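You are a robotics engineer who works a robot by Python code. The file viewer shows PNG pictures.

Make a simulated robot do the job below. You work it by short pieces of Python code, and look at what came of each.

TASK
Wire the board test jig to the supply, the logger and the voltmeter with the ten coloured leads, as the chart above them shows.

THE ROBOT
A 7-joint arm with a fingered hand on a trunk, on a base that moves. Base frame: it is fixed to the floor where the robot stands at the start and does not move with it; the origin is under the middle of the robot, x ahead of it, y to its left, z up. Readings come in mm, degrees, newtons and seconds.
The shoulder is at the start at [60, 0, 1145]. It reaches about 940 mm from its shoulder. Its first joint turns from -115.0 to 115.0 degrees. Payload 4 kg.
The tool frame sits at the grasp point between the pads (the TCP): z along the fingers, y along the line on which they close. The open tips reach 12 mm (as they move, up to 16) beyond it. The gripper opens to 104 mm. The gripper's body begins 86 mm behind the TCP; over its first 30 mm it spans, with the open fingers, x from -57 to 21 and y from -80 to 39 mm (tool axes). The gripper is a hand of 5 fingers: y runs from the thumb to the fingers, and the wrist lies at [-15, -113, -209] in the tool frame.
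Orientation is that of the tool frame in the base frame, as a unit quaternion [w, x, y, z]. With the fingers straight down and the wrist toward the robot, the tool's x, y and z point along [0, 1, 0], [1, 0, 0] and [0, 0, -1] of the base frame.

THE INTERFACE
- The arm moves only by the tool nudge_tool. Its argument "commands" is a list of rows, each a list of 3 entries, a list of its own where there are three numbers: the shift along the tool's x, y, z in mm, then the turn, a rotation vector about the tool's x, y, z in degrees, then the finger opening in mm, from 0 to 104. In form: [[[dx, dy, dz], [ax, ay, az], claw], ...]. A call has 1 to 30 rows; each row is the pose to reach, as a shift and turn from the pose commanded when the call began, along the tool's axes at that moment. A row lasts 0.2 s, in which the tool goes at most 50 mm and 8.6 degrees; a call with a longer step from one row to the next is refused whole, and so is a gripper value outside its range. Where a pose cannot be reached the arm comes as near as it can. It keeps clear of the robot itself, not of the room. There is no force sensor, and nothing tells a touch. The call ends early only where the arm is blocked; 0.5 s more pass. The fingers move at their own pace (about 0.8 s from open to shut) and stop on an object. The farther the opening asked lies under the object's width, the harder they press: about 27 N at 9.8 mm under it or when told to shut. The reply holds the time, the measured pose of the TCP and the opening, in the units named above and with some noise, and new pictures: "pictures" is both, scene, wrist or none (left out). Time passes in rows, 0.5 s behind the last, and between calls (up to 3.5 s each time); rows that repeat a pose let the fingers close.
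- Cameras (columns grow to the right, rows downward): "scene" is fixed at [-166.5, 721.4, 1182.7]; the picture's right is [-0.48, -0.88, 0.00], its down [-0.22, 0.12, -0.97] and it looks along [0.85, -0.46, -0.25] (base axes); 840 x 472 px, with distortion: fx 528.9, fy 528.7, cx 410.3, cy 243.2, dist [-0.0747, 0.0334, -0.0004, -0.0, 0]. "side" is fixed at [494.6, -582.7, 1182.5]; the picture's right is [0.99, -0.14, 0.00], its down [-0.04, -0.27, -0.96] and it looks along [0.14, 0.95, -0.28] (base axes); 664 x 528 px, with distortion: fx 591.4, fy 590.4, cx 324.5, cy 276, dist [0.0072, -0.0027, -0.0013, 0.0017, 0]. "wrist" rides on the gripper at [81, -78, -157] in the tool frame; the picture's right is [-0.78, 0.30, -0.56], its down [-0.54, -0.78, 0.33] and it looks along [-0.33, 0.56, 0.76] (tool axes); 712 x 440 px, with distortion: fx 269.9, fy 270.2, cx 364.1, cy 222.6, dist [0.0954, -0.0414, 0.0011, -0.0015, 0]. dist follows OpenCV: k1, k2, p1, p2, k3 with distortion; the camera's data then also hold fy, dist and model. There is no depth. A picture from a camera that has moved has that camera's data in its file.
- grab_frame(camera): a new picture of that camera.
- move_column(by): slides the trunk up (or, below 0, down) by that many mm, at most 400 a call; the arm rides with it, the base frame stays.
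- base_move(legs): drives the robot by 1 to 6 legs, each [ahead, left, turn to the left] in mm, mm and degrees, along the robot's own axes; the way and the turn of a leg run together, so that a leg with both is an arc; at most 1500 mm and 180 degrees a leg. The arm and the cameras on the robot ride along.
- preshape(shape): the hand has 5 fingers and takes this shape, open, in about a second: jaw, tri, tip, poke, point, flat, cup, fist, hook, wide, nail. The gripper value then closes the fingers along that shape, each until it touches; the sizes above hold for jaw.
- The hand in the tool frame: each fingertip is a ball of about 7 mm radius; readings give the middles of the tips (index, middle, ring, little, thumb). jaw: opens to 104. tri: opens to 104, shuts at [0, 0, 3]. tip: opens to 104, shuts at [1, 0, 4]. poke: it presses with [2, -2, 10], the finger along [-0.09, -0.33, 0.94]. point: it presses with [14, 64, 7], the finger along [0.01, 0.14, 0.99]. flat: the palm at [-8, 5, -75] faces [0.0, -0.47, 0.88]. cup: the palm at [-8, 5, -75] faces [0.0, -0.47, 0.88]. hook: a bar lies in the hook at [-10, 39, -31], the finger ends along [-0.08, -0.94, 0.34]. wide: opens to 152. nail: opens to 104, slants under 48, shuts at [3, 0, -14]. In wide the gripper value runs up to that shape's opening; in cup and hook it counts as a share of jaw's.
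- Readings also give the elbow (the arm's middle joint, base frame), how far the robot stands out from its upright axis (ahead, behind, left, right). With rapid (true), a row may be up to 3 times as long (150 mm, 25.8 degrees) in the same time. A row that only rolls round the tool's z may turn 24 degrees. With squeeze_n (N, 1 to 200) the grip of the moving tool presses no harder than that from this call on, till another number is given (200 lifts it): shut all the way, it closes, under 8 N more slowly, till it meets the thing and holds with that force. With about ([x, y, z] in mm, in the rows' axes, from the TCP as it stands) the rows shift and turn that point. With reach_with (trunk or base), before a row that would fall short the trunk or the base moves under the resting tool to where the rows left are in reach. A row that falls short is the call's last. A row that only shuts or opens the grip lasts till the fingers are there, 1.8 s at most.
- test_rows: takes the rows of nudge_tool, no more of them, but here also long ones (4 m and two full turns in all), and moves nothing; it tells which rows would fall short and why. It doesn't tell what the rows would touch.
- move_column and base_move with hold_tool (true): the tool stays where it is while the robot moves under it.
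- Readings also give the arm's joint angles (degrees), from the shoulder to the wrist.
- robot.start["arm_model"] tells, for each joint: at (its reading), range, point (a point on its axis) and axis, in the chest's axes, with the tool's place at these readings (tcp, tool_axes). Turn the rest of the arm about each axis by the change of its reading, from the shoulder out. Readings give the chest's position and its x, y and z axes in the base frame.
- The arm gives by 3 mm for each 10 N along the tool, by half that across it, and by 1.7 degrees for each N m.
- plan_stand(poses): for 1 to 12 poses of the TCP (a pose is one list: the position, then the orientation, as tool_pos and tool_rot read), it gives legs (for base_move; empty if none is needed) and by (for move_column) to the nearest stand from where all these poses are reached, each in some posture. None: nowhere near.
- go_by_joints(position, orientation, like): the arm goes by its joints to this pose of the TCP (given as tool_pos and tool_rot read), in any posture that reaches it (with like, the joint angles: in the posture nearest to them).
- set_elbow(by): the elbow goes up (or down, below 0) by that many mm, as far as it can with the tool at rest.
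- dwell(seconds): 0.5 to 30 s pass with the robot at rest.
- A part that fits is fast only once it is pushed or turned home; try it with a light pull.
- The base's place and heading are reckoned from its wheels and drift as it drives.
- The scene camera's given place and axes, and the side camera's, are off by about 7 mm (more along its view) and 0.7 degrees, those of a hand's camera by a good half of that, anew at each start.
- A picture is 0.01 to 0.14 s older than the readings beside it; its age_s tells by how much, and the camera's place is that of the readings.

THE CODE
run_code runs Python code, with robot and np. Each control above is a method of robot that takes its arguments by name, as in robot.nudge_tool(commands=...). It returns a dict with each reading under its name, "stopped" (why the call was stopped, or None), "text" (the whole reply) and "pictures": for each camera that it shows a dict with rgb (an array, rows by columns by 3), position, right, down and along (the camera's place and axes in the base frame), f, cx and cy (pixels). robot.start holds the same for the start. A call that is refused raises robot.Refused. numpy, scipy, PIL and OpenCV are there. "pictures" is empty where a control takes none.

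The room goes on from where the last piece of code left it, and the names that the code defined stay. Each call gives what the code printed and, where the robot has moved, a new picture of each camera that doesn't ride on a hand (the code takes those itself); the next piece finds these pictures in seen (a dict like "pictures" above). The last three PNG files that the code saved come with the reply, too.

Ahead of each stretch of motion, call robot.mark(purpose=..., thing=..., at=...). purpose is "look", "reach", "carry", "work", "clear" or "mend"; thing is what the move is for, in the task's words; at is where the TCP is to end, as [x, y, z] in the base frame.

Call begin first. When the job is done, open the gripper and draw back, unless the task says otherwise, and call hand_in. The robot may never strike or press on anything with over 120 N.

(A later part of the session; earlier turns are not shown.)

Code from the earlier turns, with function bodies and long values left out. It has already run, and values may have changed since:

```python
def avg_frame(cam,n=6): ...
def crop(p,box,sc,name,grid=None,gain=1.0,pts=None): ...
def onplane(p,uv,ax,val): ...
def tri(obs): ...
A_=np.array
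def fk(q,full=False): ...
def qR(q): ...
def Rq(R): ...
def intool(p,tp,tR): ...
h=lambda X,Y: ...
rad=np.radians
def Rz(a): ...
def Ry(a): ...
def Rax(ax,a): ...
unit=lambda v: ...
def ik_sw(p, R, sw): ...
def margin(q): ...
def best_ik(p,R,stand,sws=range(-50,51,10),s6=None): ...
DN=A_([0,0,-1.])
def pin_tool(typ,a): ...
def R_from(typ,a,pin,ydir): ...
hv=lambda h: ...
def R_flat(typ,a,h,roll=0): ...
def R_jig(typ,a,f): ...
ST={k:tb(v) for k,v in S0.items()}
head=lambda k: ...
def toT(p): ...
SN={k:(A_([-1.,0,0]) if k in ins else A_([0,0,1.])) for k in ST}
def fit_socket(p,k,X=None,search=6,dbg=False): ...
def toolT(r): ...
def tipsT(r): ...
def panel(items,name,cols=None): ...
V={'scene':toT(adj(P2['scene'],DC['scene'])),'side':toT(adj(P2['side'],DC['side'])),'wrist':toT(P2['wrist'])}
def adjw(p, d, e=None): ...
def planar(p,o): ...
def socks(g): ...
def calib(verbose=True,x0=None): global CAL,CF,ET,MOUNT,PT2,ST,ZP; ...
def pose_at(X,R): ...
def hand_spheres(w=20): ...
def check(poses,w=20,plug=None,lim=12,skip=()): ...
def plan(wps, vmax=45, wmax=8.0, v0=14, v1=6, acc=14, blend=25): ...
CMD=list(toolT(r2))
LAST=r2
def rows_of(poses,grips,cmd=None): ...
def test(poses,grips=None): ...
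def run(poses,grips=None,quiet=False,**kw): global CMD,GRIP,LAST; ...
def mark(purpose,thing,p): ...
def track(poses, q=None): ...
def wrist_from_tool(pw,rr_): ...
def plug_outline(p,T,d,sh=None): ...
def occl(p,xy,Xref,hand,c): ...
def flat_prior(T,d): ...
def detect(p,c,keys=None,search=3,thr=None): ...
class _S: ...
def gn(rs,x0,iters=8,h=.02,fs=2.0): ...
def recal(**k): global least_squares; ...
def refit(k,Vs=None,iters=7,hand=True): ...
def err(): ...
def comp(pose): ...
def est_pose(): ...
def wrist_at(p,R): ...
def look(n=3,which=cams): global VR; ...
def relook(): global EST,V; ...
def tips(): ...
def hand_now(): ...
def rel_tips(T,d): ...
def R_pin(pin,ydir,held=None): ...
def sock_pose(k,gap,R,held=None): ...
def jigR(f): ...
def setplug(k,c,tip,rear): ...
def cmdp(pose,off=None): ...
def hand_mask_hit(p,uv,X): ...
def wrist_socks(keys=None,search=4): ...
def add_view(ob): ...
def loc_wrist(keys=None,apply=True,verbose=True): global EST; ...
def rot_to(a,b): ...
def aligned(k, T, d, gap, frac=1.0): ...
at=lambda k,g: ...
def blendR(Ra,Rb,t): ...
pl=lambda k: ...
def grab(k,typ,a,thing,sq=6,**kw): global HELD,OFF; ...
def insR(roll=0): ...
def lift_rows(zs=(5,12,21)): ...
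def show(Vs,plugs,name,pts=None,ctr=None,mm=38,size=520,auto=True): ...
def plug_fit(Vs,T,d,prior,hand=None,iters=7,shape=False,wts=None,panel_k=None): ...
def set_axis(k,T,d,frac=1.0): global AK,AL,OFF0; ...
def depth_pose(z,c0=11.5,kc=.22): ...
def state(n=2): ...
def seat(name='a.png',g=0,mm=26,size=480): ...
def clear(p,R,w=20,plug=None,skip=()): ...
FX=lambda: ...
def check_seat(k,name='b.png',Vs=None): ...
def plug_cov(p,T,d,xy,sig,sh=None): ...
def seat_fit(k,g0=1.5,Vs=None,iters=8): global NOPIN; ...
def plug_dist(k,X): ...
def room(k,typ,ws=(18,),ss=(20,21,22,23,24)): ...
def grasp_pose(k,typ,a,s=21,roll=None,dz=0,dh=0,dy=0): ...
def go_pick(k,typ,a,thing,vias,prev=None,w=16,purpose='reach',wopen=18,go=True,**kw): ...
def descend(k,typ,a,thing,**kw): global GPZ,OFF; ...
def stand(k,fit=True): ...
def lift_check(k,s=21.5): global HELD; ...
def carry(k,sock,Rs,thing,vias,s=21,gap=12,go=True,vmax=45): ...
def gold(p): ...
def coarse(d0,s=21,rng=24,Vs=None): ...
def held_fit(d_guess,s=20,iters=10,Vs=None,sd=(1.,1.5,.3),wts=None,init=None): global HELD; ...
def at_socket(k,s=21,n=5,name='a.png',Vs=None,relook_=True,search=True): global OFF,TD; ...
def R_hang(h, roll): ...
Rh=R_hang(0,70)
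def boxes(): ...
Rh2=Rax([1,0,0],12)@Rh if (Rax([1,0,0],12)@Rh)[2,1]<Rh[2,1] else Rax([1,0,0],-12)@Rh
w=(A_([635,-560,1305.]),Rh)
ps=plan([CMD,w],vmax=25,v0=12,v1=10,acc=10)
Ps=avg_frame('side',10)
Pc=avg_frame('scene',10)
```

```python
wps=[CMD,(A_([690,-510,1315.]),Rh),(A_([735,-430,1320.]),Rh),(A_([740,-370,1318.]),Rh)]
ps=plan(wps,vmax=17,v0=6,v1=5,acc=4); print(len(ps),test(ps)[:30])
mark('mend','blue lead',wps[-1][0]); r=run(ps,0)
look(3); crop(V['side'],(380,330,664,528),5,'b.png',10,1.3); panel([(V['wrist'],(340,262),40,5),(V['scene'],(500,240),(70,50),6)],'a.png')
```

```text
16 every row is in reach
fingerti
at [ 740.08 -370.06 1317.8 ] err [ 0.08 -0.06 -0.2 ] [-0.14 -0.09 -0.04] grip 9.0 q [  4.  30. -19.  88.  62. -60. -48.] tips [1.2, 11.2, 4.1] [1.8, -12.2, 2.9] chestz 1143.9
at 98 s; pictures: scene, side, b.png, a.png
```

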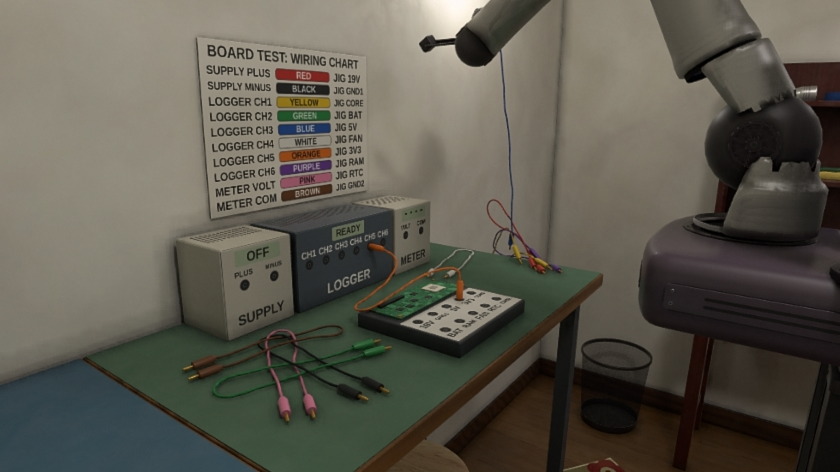

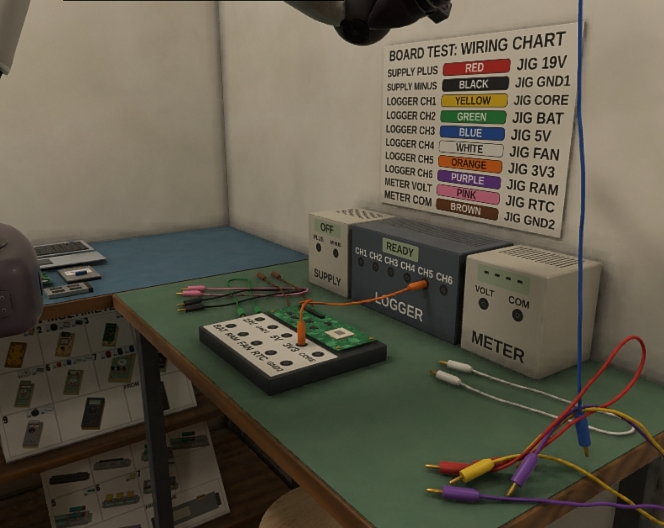

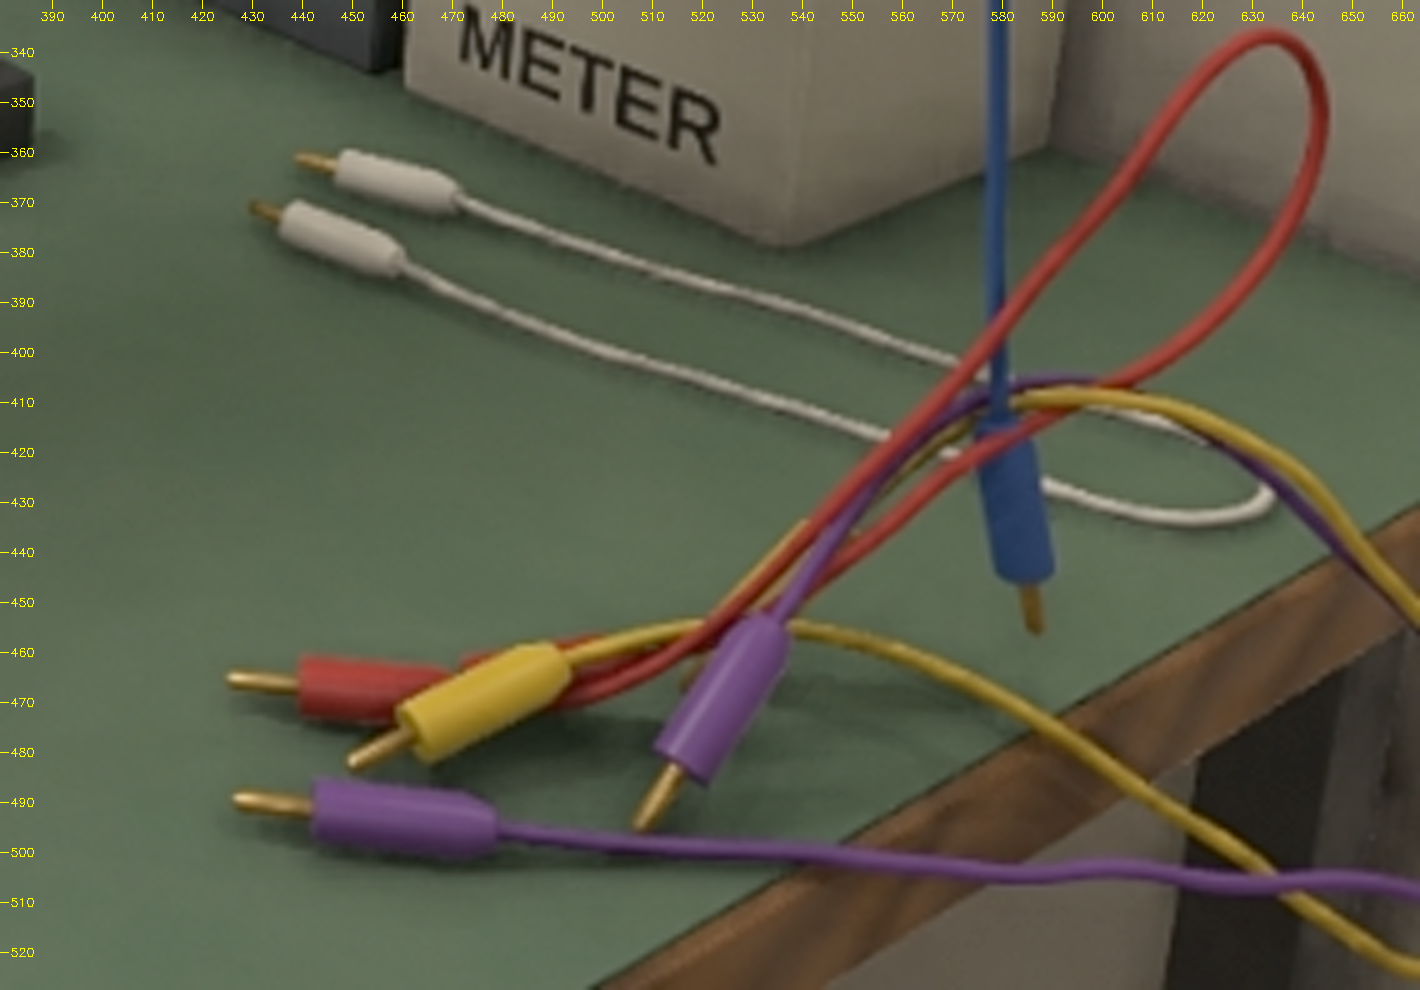

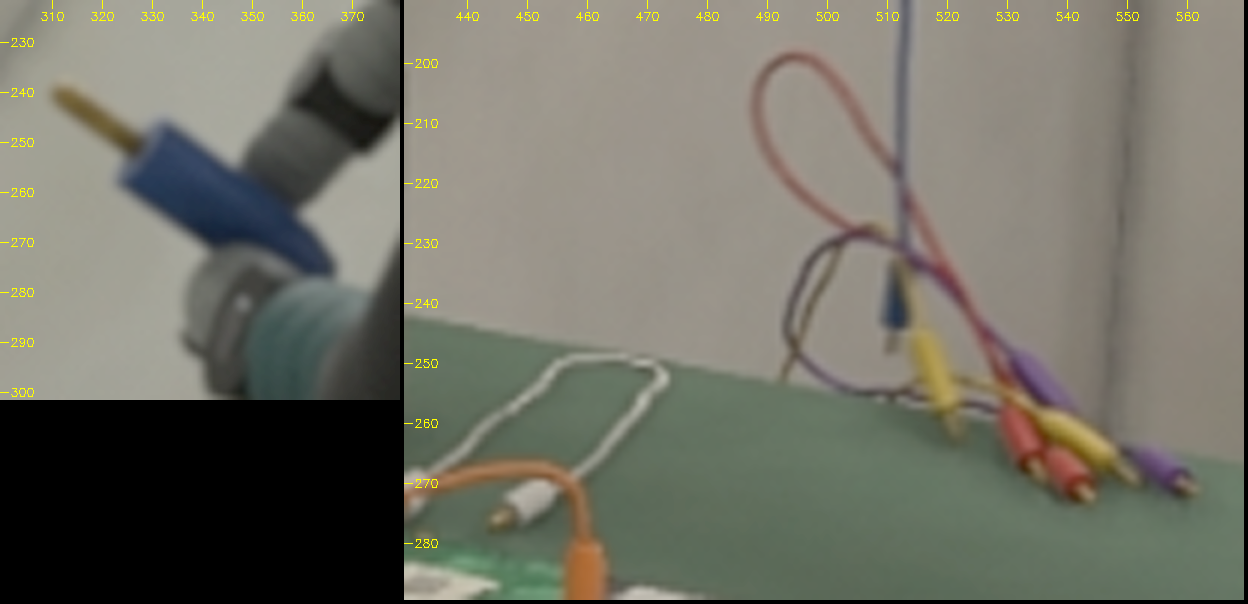

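```python
wps=[CMD,(A_([720,-280,1314.]),Rh),(A_([700,-200,1310.]),Rh)]
ps=plan(wps,vmax=18,v0=6,v1=5,acc=4); print(len(ps),test(ps)[:30])
mark('mend','blue lead',wps[-1][0]); r=run(ps,0)
look(3); crop(V['side'],(340,300,664,528),4.5,'b.png',10,1.3); panel([(V['wrist'],(340,262),40,5),(V['scene'],(500,250),(70,50),6)],'a.png')
```

```text
13 every row is in reach
fingerti
at [ 699.83 -200.16 1310.2 ] err [-0.17 -0.16  0.2 ] [-0.24 -0.05 -0.22] grip 11.2 q [-13.  21. -12. 102.  70. -82. -54.] tips [1.2, 11.2, 4.1] [0.9, -11.8, 1.3] chestz 1145.1
at 102 s; pictures: scene, side, b.png, a.png
```

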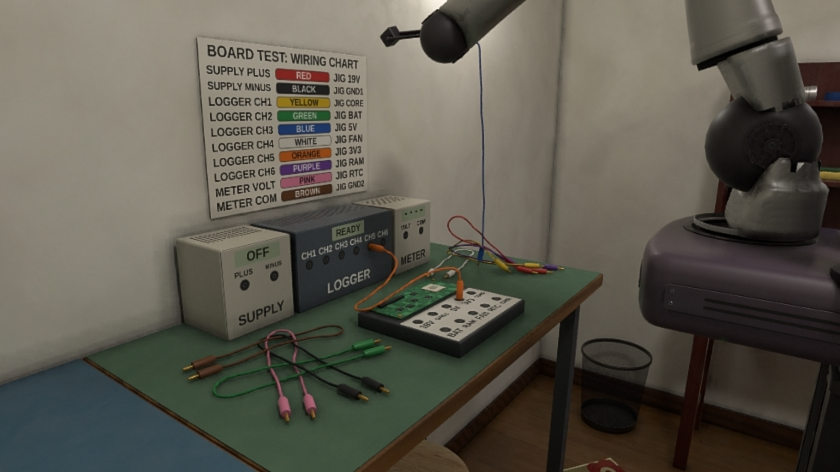

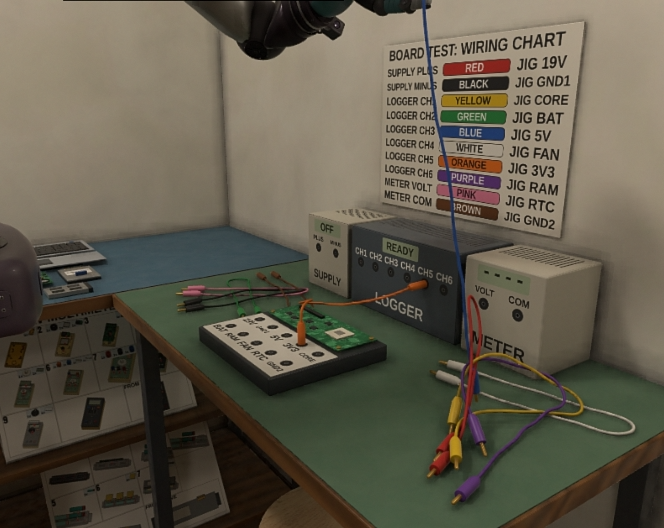

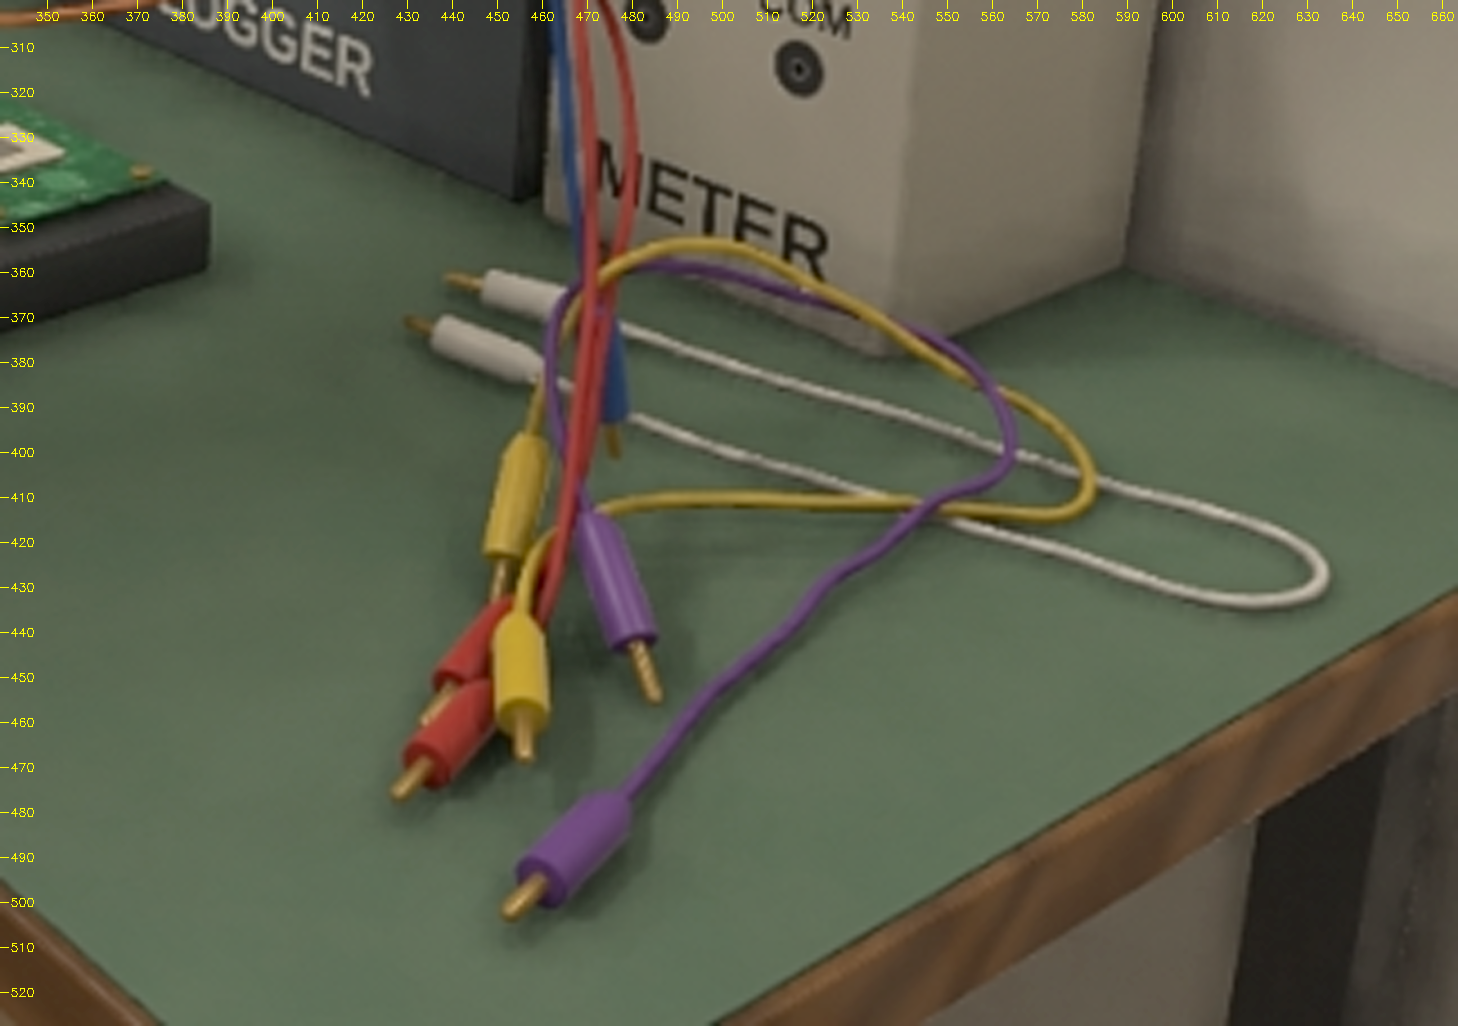

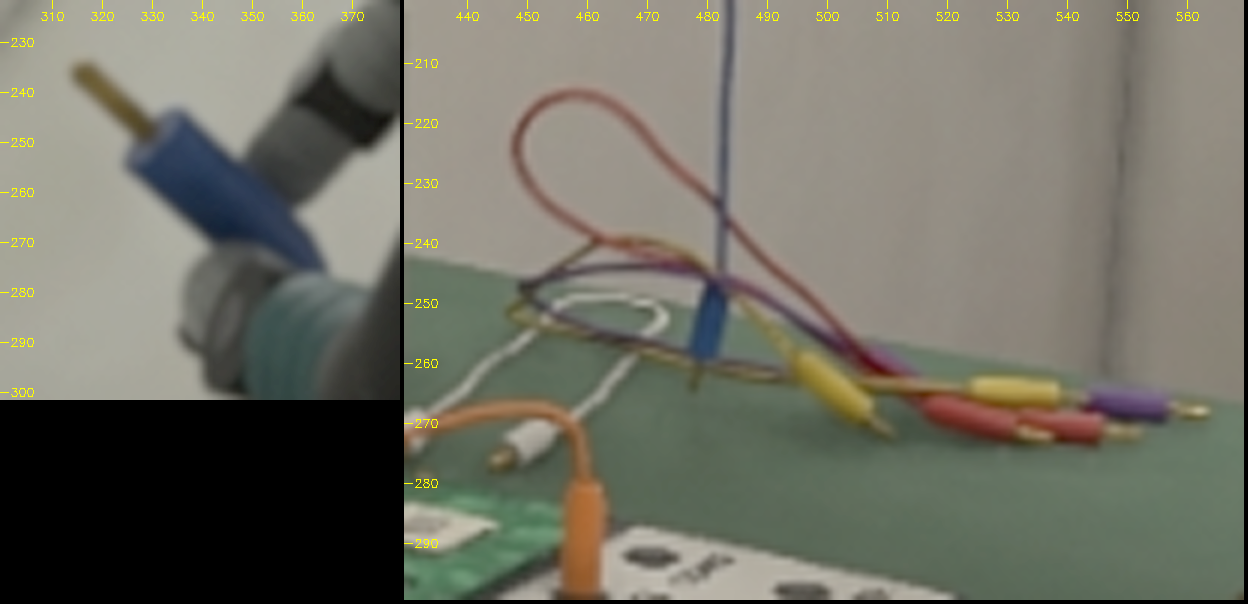

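```python
print(tri([(V['side'],A_([476,401.])),(V['scene'],A_([477.6,264.5]))]))
d0=EST[1]@HELD[1]; Vs={'wrist':V['wrist']}; T,d=held_fit(d0,s=20,Vs=Vs,init=coarse(d0,20,Vs=Vs),sd=(.3,.7,.3)); show(Vs,[(T,d)],'a.png',tips(),mm=40,size=500)
print(LAST['fingertips'])
for roll in (0,20,-20):
    Ri=insR(roll); print(roll,check([sock_pose('CH3',-15,Ri)],10,None,20),Ri[:,2])
```

```text
(array([ 708.96, -308.42,  832.95]), [array([ 0.2, -0.4]), array([0.1, 0.2])])
dir [ 0.98 -0.08  0.19] pitch 17.1 yaw 20.6 step 0.01 [0.06 0.44 0.05 0.38 0.1 ] s [16.12 25.31] past axis [-2.19 -2.3 ] y [ -3.45 -26.63]
[[1.2, 11.2, 4.1], [-7.5, -2.2, -58.0], [-24.5, -4.5, -64.9], [-36.8, -6.0, -70.2], [0.9, -11.8, 1.3]]
0 {('instr', 'index'): (10.5, 0), ('instr', 'mid'): (18.2, 0), ('instr', 'thumb'): (18.9, 0)} [ 0.29  0.11 -0.95]
20 {('instr', 'index'): (10.5, 0), ('instr', 'mid'): (18.2, 0), ('instr', 'thumb'): (18.9, 0), ('instr', 'palm'): (19.0, 0)} [ 0.29  0.43 -0.85]
-20 {('instr', 'index'): (10.5, 0), ('instr', 'mid'): (18.2, 0), ('instr', 'thumb'): (18.9, 0)} [ 0.29 -0.22 -0.93]
at 102 s; pictures: a.png
```

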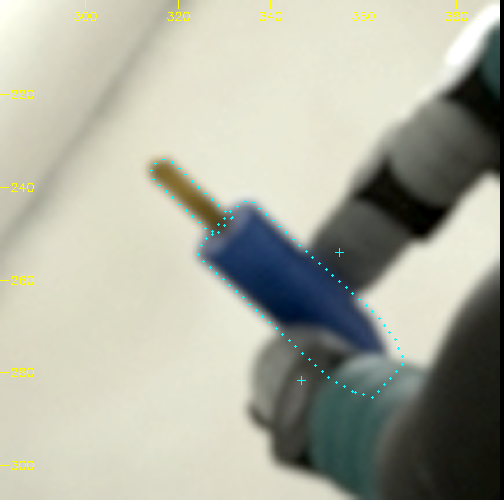

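```python
dt=unit([np.cos(rad(3)),np.sin(rad(6)),np.sin(rad(3))]); HELD=(A_([1,-.3,2.7])+A_([0,0,2.3])+dt*35.5,dt)
Ri=insR(); 
wps=[CMD,(A_([705,-165,1262.]),Rh),(A_([715,-120,1190.]),blendR(Rh,Ri,.2)),(A_([745,-30,1040.]),blendR(Rh,Ri,.85)),(A_([770,0,975.]),Ri)]
ps=plan(wps,vmax=28,v0=6,v1=8,acc=4); print(len(ps),check(ps,10,HELD,20),test(ps)[:30])
mark('carry','blue lead',sock_pose('CH3',-15,Ri)[0]); r=run(ps,0)
look(4); loc_wrist(); d0=EST[1]@HELD[1]; T,d=held_fit(d0,s=20,init=coarse(d0,20,30)); show(V,[(T,d)],'a.png',tips(),mm=34,size=440)
crop(V['side'],(340,300,664,528),4.5,'b.png',10,1.3); panel([(V['scene'],(500,255),(75,35),8)],'c.png')
```

```text
19 {} every row is in reach
fingerti
at [769.35  -0.87 974.7 ] err [-0.65 -0.87 -0.3 ] [ 0.05 -0.22 -0.01] grip 8.5 q [ -4.  49.  14.  75. 128. -69. -57.] tips [1.2, 11.2, 4.1] [1.3, -11.7, 3.6] chestz 1145.6
loc ['GND1', '5V', 'RAM', 'FAN', 'RTC'] -> [-0.17 -0.2   0.08 -0.02  0.02  0.  ] max res px 0.1
dir [0.99 0.04 0.11] pitch -3.3 yaw 3.6 step 0.00 [0.08 0.1  0.16 0.1  0.23] s [19.81 21.12] past axis [-0.82 -1.4 ] y [  8.69 -14.22]
at 107 s; pictures: scene, side, a.png, b.png, c.png
```

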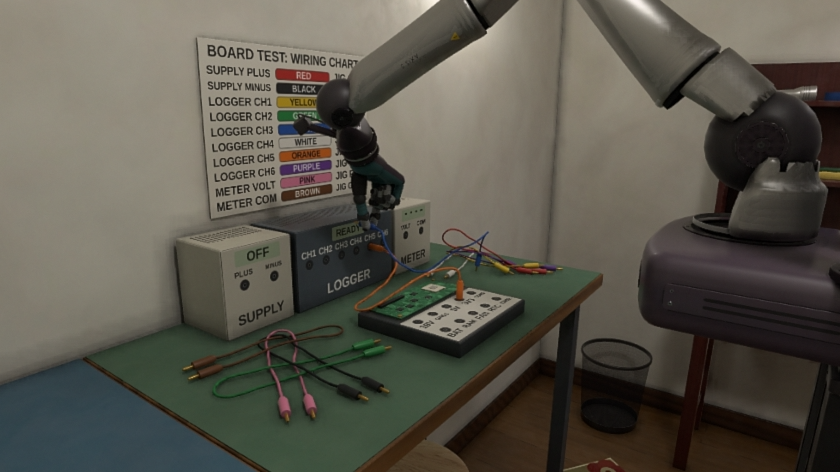

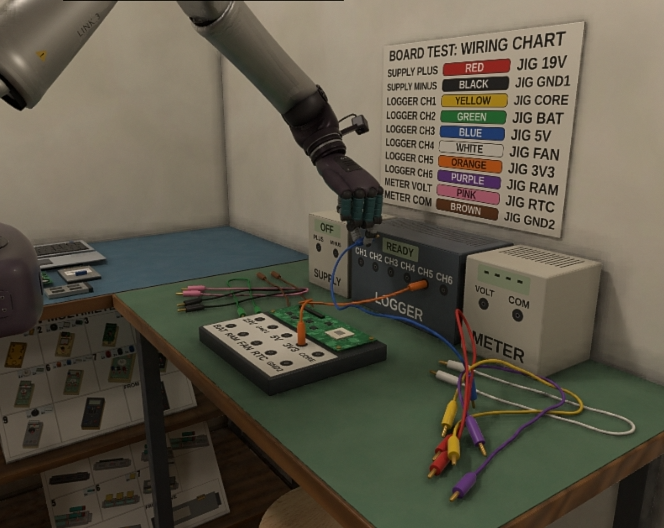

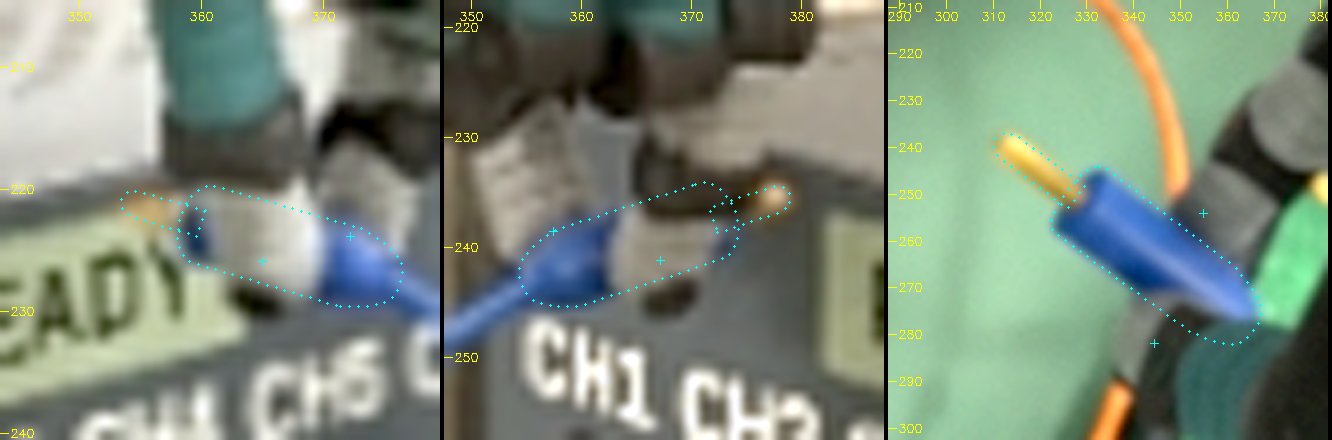

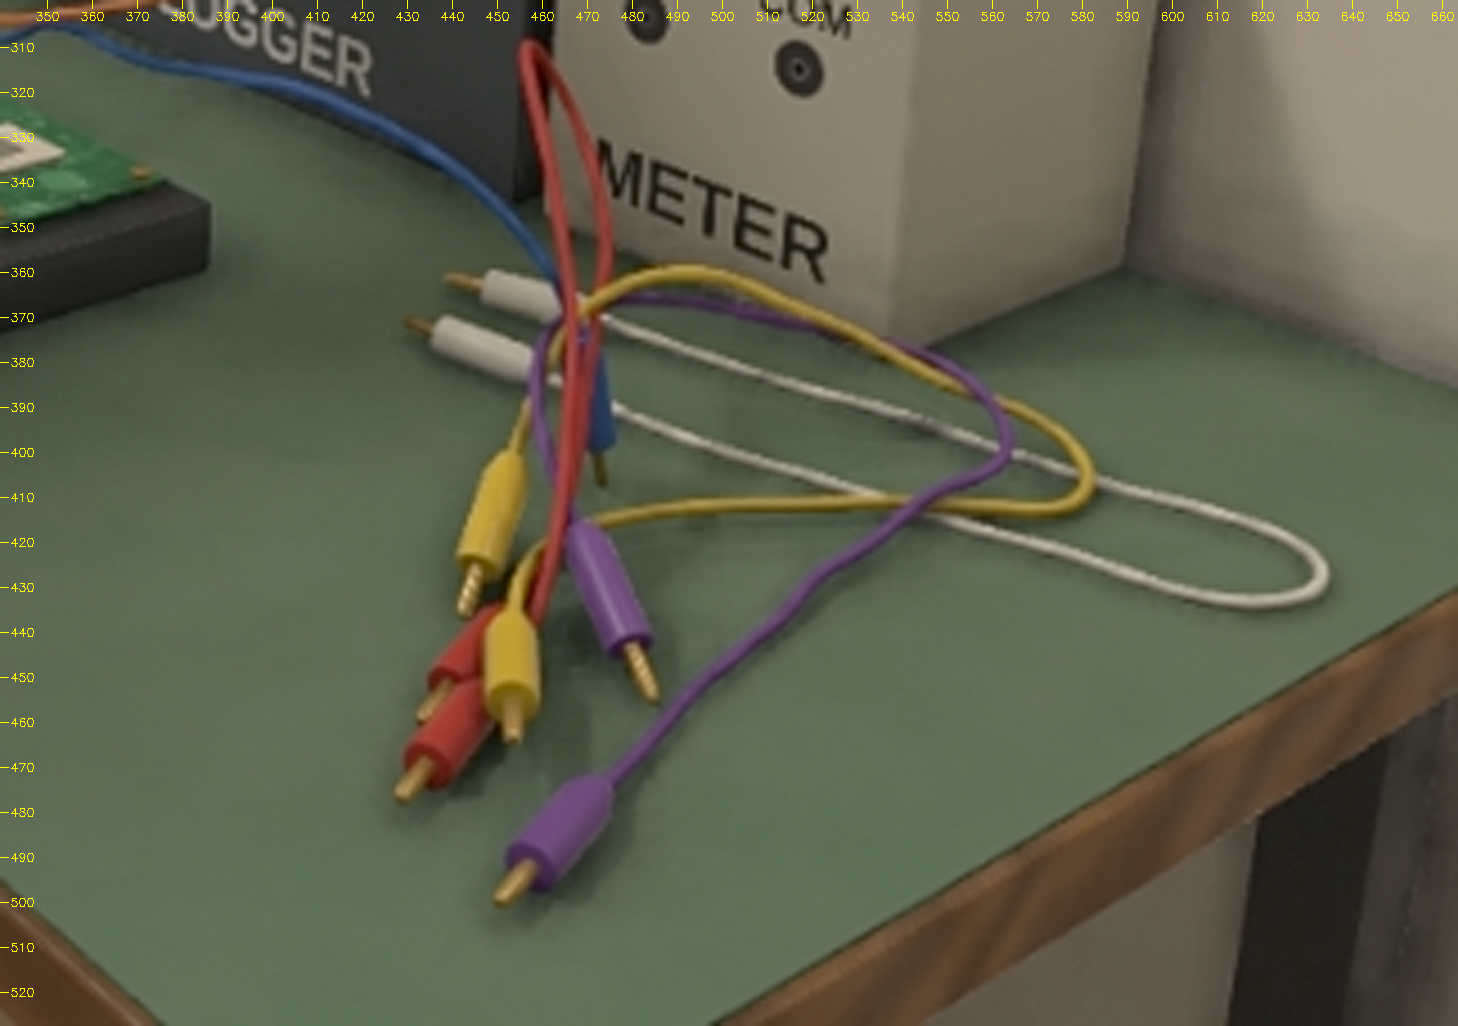

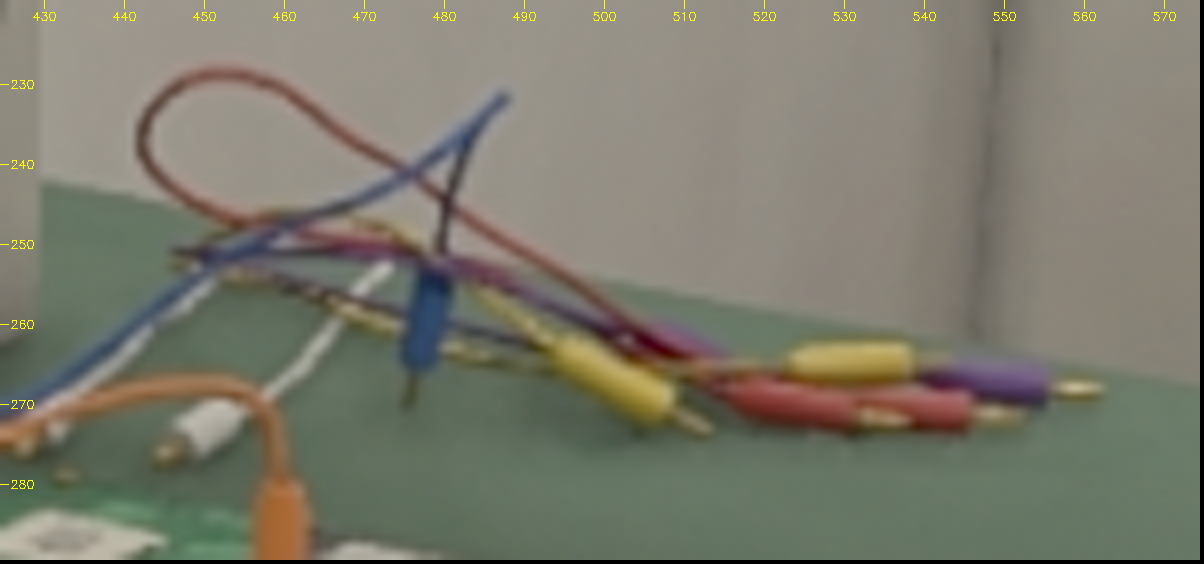

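```python
add_view(wrist_socks())
Ri=insR(); OFF=EST[0]-CMD[0]; hov=cmdp(sock_pose('CH3',10,Ri))
for g in (-7,-15): print(g,check([sock_pose('CH3',g,Ri)],10,None,15))
ps=plan([CMD,(hov[0]+[-14,0,12],Ri),hov],vmax=22,v0=10,v1=4,acc=6,blend=10); r=run(ps,0); T,d=at_socket('CH3',20.5)
```

```text
-7 {('instr', 'thumb'): (6.7, 0), ('instr', 'index'): (7.6, 0)}
-15 {('instr', 'thumb'): (-1.1, 0), ('instr', 'index'): (0.2, 0), ('instr', 'palm'): (11.9, 0)}
at [790.93   4.85 909.5 ] err [ 0.26  0.06 -0.77] [ 0.13 -0.1  -0.04] grip 8.5 q [ -5.  62.  15.  61. 129. -76. -61.] tips [1.2, 11.2, 4.1] [1.3, -11.7, 3.6] chestz 1145.6
loc ['GND1', '5V'] -> [-0.46 -0.31  0.45 -0.02  0.05  0.01] max res px 0.1
est-cmd [-0.13  0.28 -0.27]
dir [ 1.   -0.01  0.  ] pitch -3.3 yaw 4.0 step 0.00 [0.14 0.12 0.18 0.18 0.32] s [18.15 19.59] past axis [-0.97 -1.56] y [  8.63 -14.28]
tip-socket [-10.95   1.49   0.36] angle 0.3
at 108 s; pictures: scene, side, a.png
```

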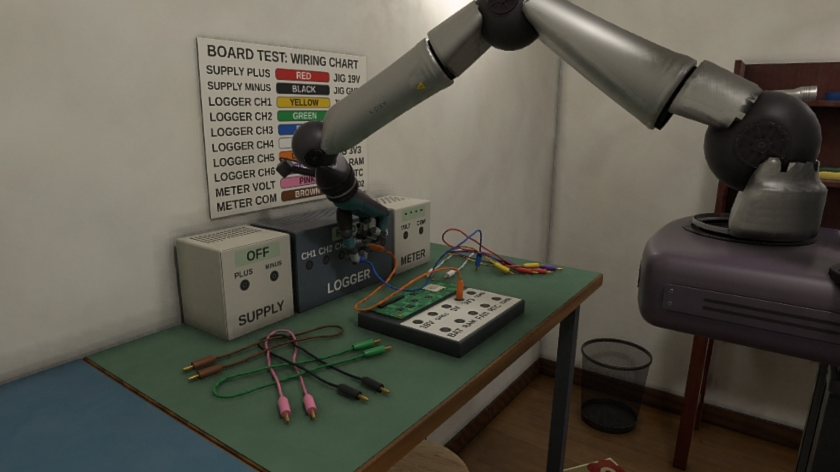

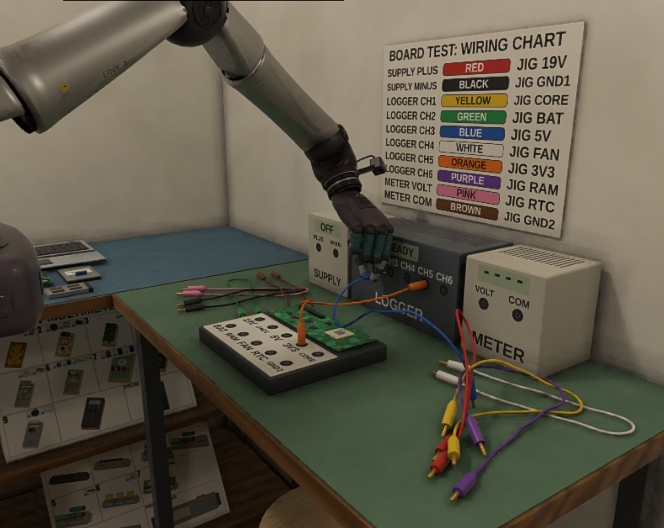

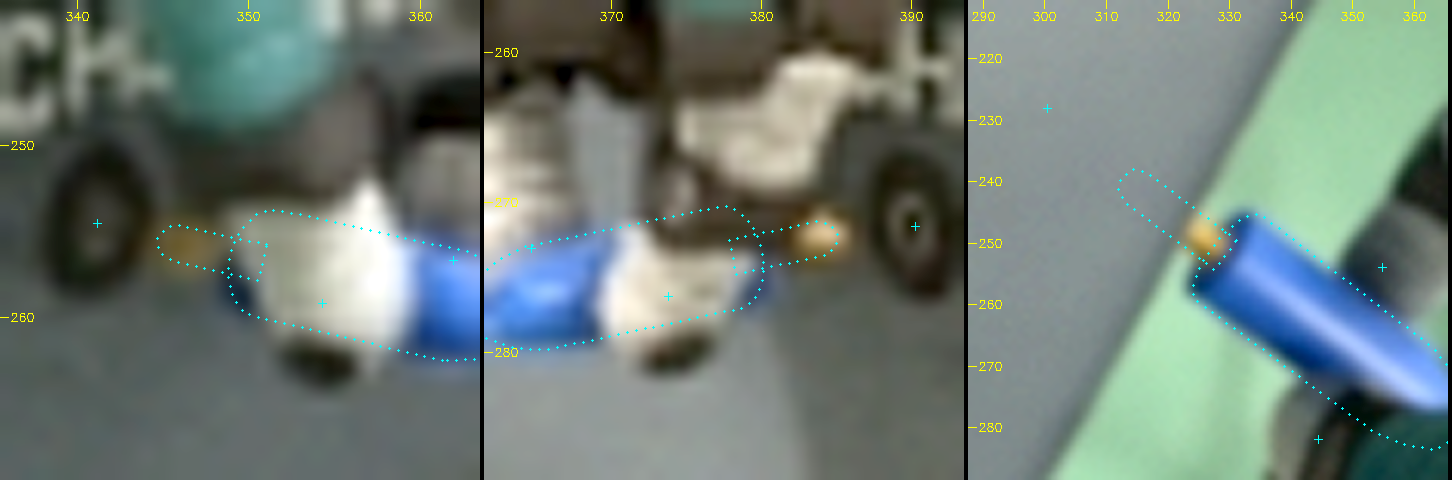

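```python
set_axis('CH3',ST['CH3']+[-10,1.45,.2],unit([1,0,0]))
mark('work','blue lead',depth_pose(15)[0])
r=run([depth_pose(z) for z in (-5,-1,2,5,7.5)],0,quiet=True); state(3)
m=tips().mean(0)-(EST[0]-CMD[0]); y=unit(np.cross(DN,[1,0,0])); 
sg=1 if (Rax(y,10)@CMD[1])[0,2]>CMD[1][0,2] else -1
seat('a.png',7.5,size=400); print(sg,m)
```

```text
give -0.1 (lat -1.2, y 0.1) tips over panel [26.86 28.59] past axis [-2.28 -3.72] y [  7.41 -13.49]
1 [808.68   4.13 906.58]
at 111 s; pictures: scene, side, a.png
```

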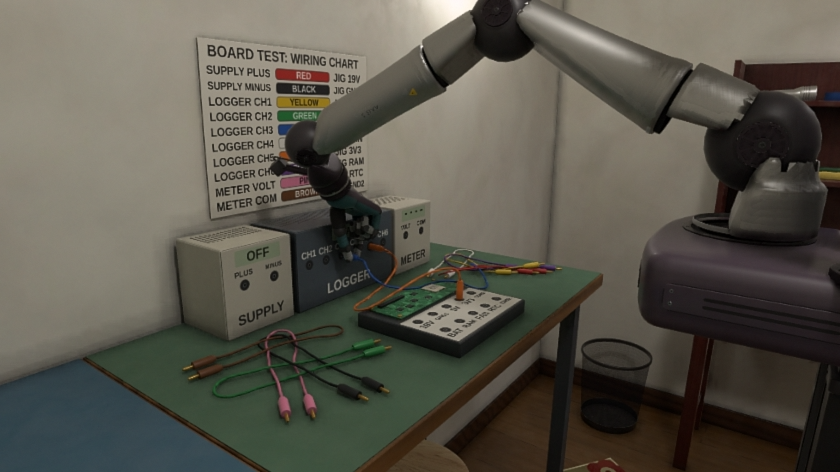

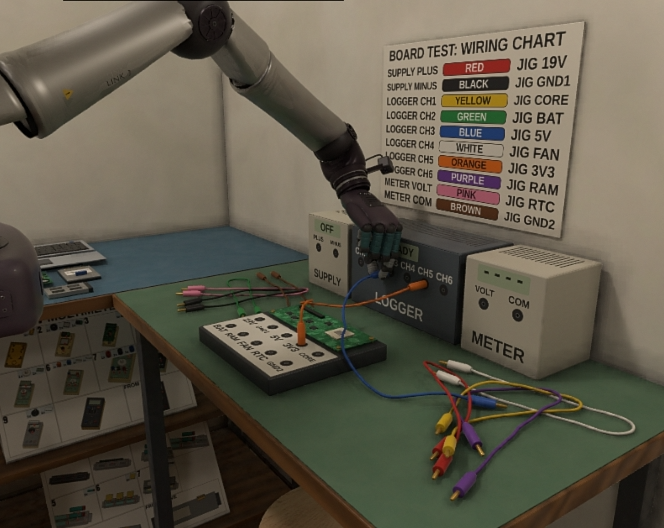

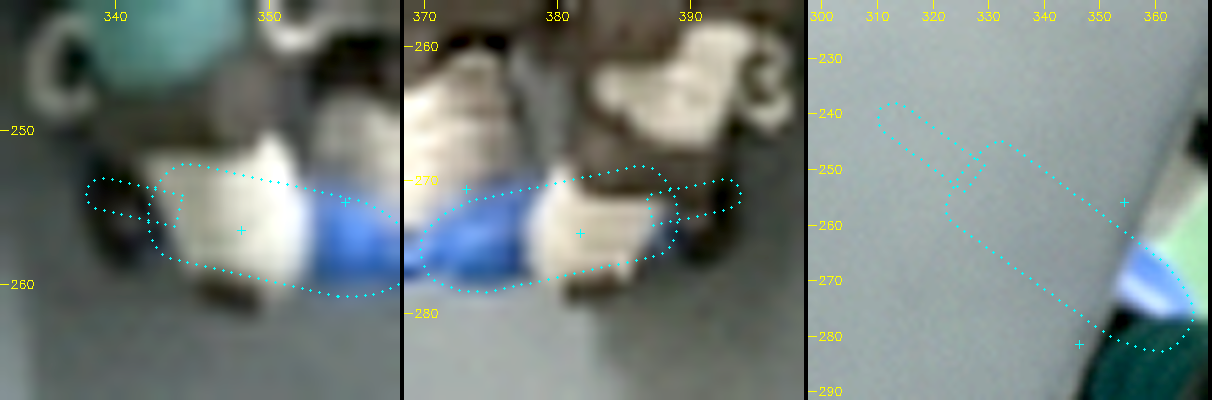

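```python
c0,R0c=CMD[0].copy(),CMD[1].copy(); ps=[]
for t in (.3,.65,1):
    dR=Rax(y,sg*22*t); ps.append((m+dR@(c0-m)+A_([1.5,0,-1.2])*t,dR@R0c))
r=run(ps,0,quiet=True,squeeze_n=7); AL=(CMD[0]+SN[AK]*9,CMD[1]); state(3); seat('a.png',6,size=400)
def press(zs=(13,17,20,22.5),sq=22):
    r=run([depth_pose(z,c0=9,kc=.2) for z in zs],0,quiet=True,squeeze_n=sq); return state(3)
g=press(); T,d=seat_fit(AK,1.5); seat('b.png',0,size=400)
```

```text
loc: none
  give 0.1 (lat -0.3, y 1.5) tips over panel [25.51 25.6 ] past axis [-0.95 -1.55] y [ 10.12 -12.38]
loc: none
  give 6.4 (lat -1.4, y 1.0) tips over panel [18.2  24.47] past axis [0.94 1.32] y [ 10.18 -10.04]
  gap -0.9 dir [1.   0.02 0.05] step 0.20 [0.29 0.26 0.47 0.37 0.69]
at 114 s; pictures: scene, side, a.png, b.png
```

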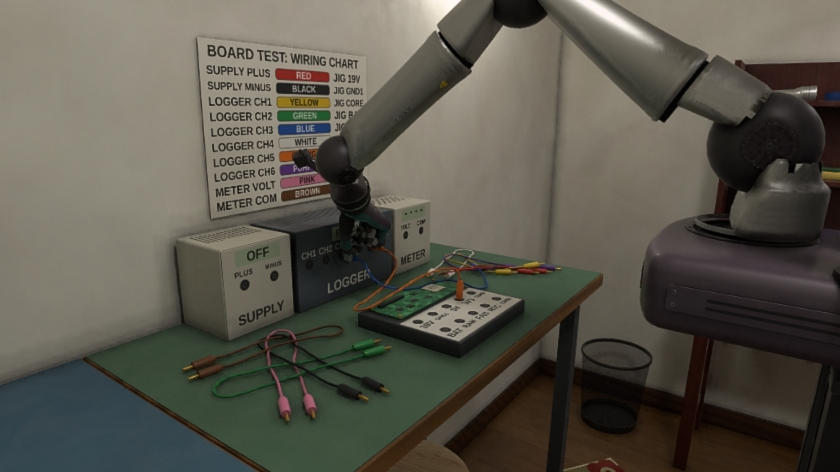

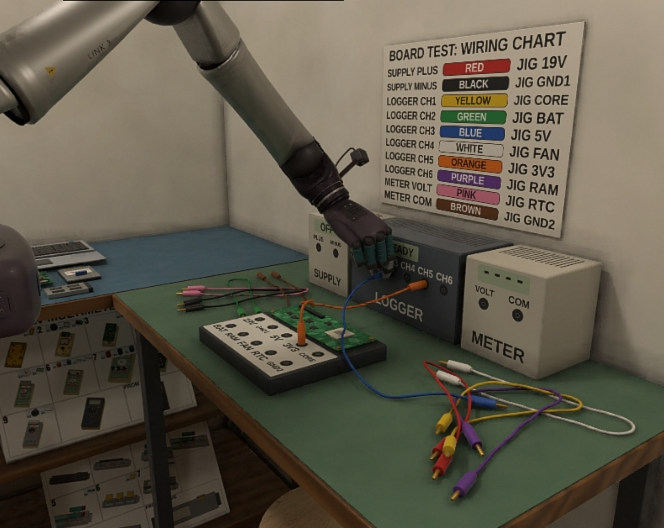

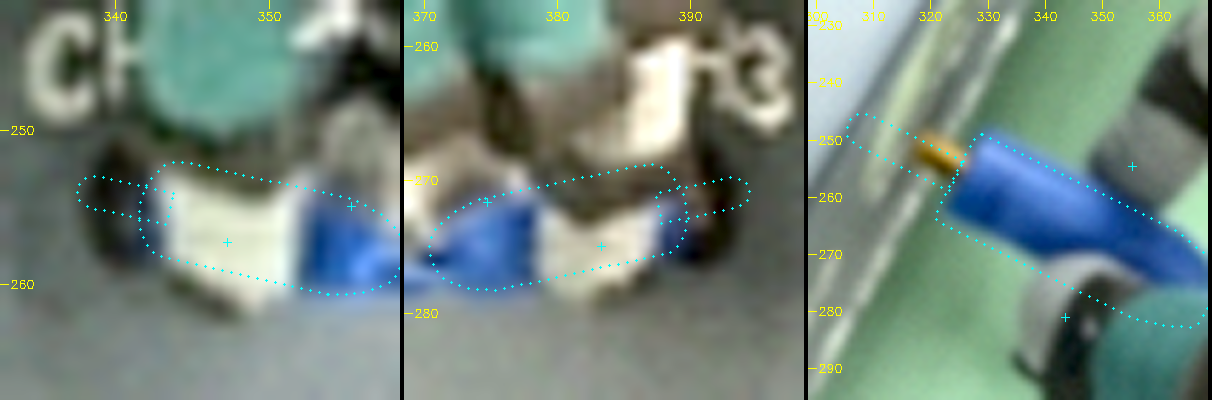

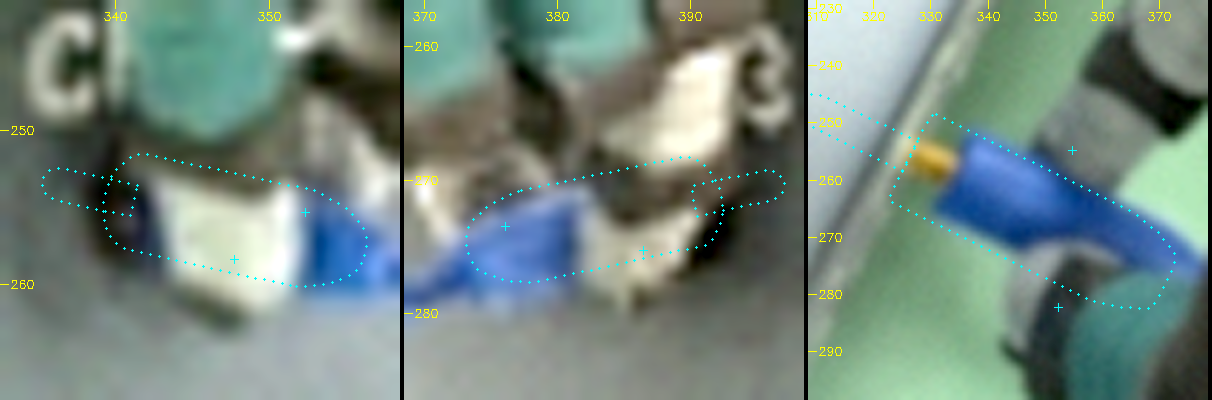

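```python
def regrip_pose(k,typ,a,gap,s=22,past=1.0,ydir=None):
    n=SN[k]; R=R_from(typ,a,-n,CMD[1][:,1] if ydir is None else ydir); zt=R[:,2]; lat=unit(zt-(zt@n)*n)
    return pose_at(ST[k]+n*(gap+s)+lat*past,R)
mark('mend','blue lead',depth_pose(15)[0])
un=(CMD[0]+SN[AK]*7.5+[0,0,1.5],CMD[1]); gp=regrip_pose('CH3','A',36,5.5,ydir=A_([0,-1.,0])); g=cmdp(gp,OFF0)
print(check([gp],18,None,15))
r=run([un,un]+plan([un,g],v0=25,v1=15,vmax=40),[0]+[18]*(1+len(plan([un,g],v0=25,v1=15,vmax=40))),quiet=True)
AL=(CMD[0]+SN[AK]*9.5,CMD[1]); state(4); T,d=seat_fit(AK,5); show(V,[(T,d)],'a.png',tips(),mm=28,ctr=ST[AK]+SN[AK]*18,size=450)
```

```text
{}
  give 0.5 (lat -0.3, y -0.1) tips over panel [26.38 28.3 ] past axis [1.44 0.24] y [ 16.35 -16.34]
  gap 5.9 dir [ 1.   -0.02  0.02] step 0.01 [0.26 0.34 0.7  0.28 0.92]
at 116 s; pictures: scene, side, a.png
```

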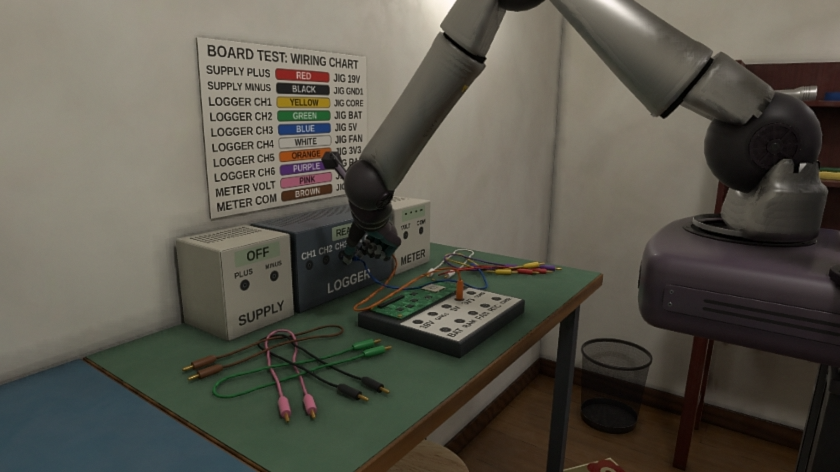

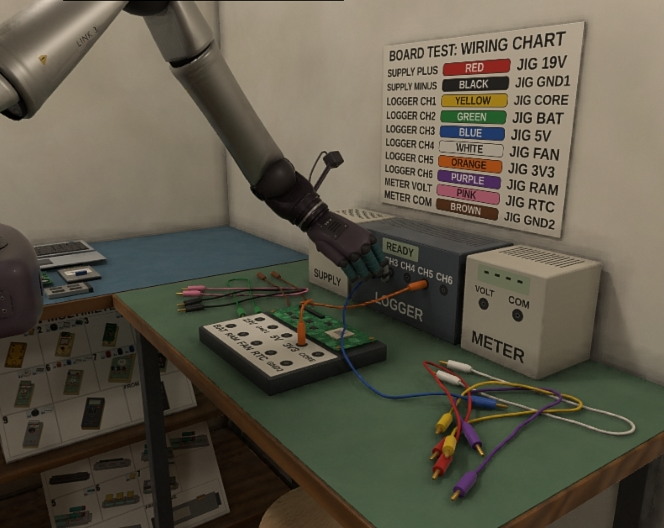

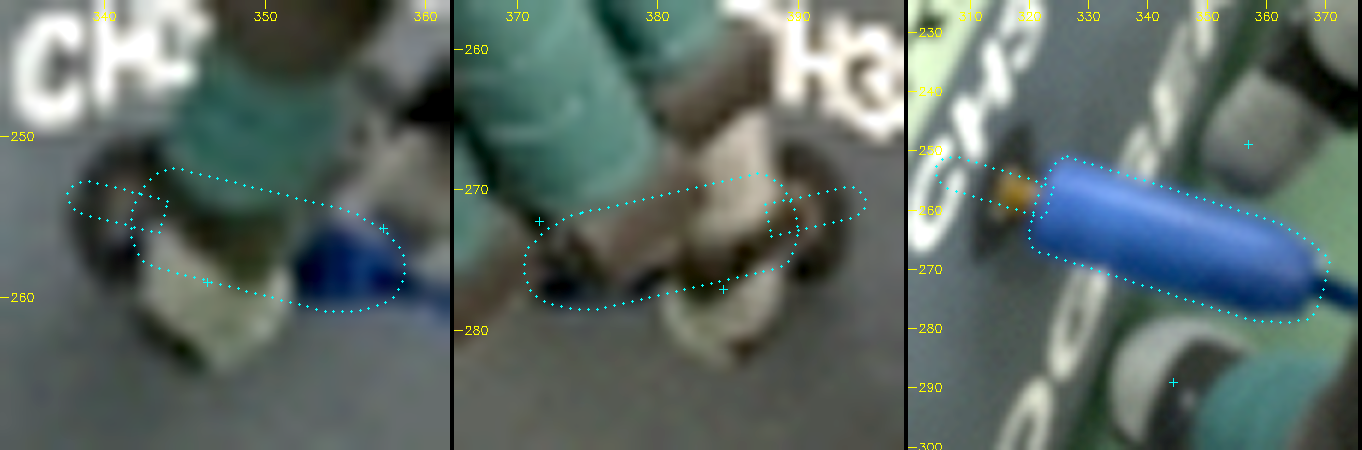

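```python
mark('work','blue lead',depth_pose(15)[0])
AL=(CMD[0]+SN[AK]*9.1,CMD[1])
r=run([CMD],0,quiet=True,squeeze_n=22); state(2); OFF0=EST[0]-CMD[0]
for zs in [(12,14),(16,17.5),(19,20.5),(22,23)]:
    r=run([depth_pose(z,c0=12,kc=.1) for z in zs],0,quiet=True); print(zs); state(2); T,d=seat_fit(AK,3,{'wrist':V['wrist']})
    if (T-15*d-ST[AK])@SN[AK]<1: break
seat('a.png',0,size=420)
```

```text
give 0.4 (lat 0.0, y 0.1) tips over panel [27.1  27.38] past axis [1.18 1.43] y [  9.93 -10.57]
(12, 14)
  give 3.6 (lat -0.0, y 1.0) tips over panel [25.76 28.52] past axis [1.34 1.06] y [10.9 -9.2]
  gap 5.7 dir [1.   0.02 0.01] step 0.00 [0.41 0.54 1.13 0.44 1.44]
(16, 17.5)
  give 5.6 (lat -0.3, y 1.2) tips over panel [24.35 27.71] past axis [1.44 1.27] y [11.11 -9.2 ]
  gap 5.4 dir [1.   0.03 0.02] step 0.00 [0.4  0.52 1.1  0.44 1.39]
(19, 20.5)
  give 7.8 (lat -0.7, y 1.5) tips over panel [23.51 27.27] past axis [1.32 2.27] y [11.39 -8.82]
  gap 5.0 dir [1.   0.05 0.05] step 0.00 [0.46 0.56 1.17 0.47 1.5 ]
!! clock: 121.0
tool_pos: [728.9, 357.2, 906.8]
tool_rot: [-0.067, 0.929, 0.212, 0.297]
grip_width: 6.2
shape: tip
fingertips: [[0.6, 9.3, 3.6], [-8.7, -1.7, -59.2], [-24.8, -4.4, -65.9], [-36.9, -5.0, -70.9], [-4.3, -10.0, 1.8]]
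joint angles: [-16.3, 55.7, -2.9, 85.9, 105.6, -44.0, -3.5]
elbow: [386.7, 268.0, 1342.8]
joints allow a turn about the tool's z of: [250.0, -360.0]
trunk travel left (down, up): [-725.0, 265.0]
robot x, y, heading: [117.3, 51.2, 25.4]
stands out: [698.0, 276.0, 276.0, 276.0]
chest position: [115.1, 52.2, 1143.9]
chest axes: [[0.9035, 0.4285, 0.0005], [-0.4285, 0.9035, -0.001], [-0.0009, 0.0007, 1.0]]
(22, 23)
  give -0.8 (lat 0.4, y 0.8) tips over panel [21.92 26.85] past axis [1.03 2.36] y [11.18 -8.14]
  gap 5.0 dir [1.   0.05 0.05] step 0.00 [0.45 0.55 1.16 0.47 1.48]
at 121 s; pictures: scene, side, a.png
```

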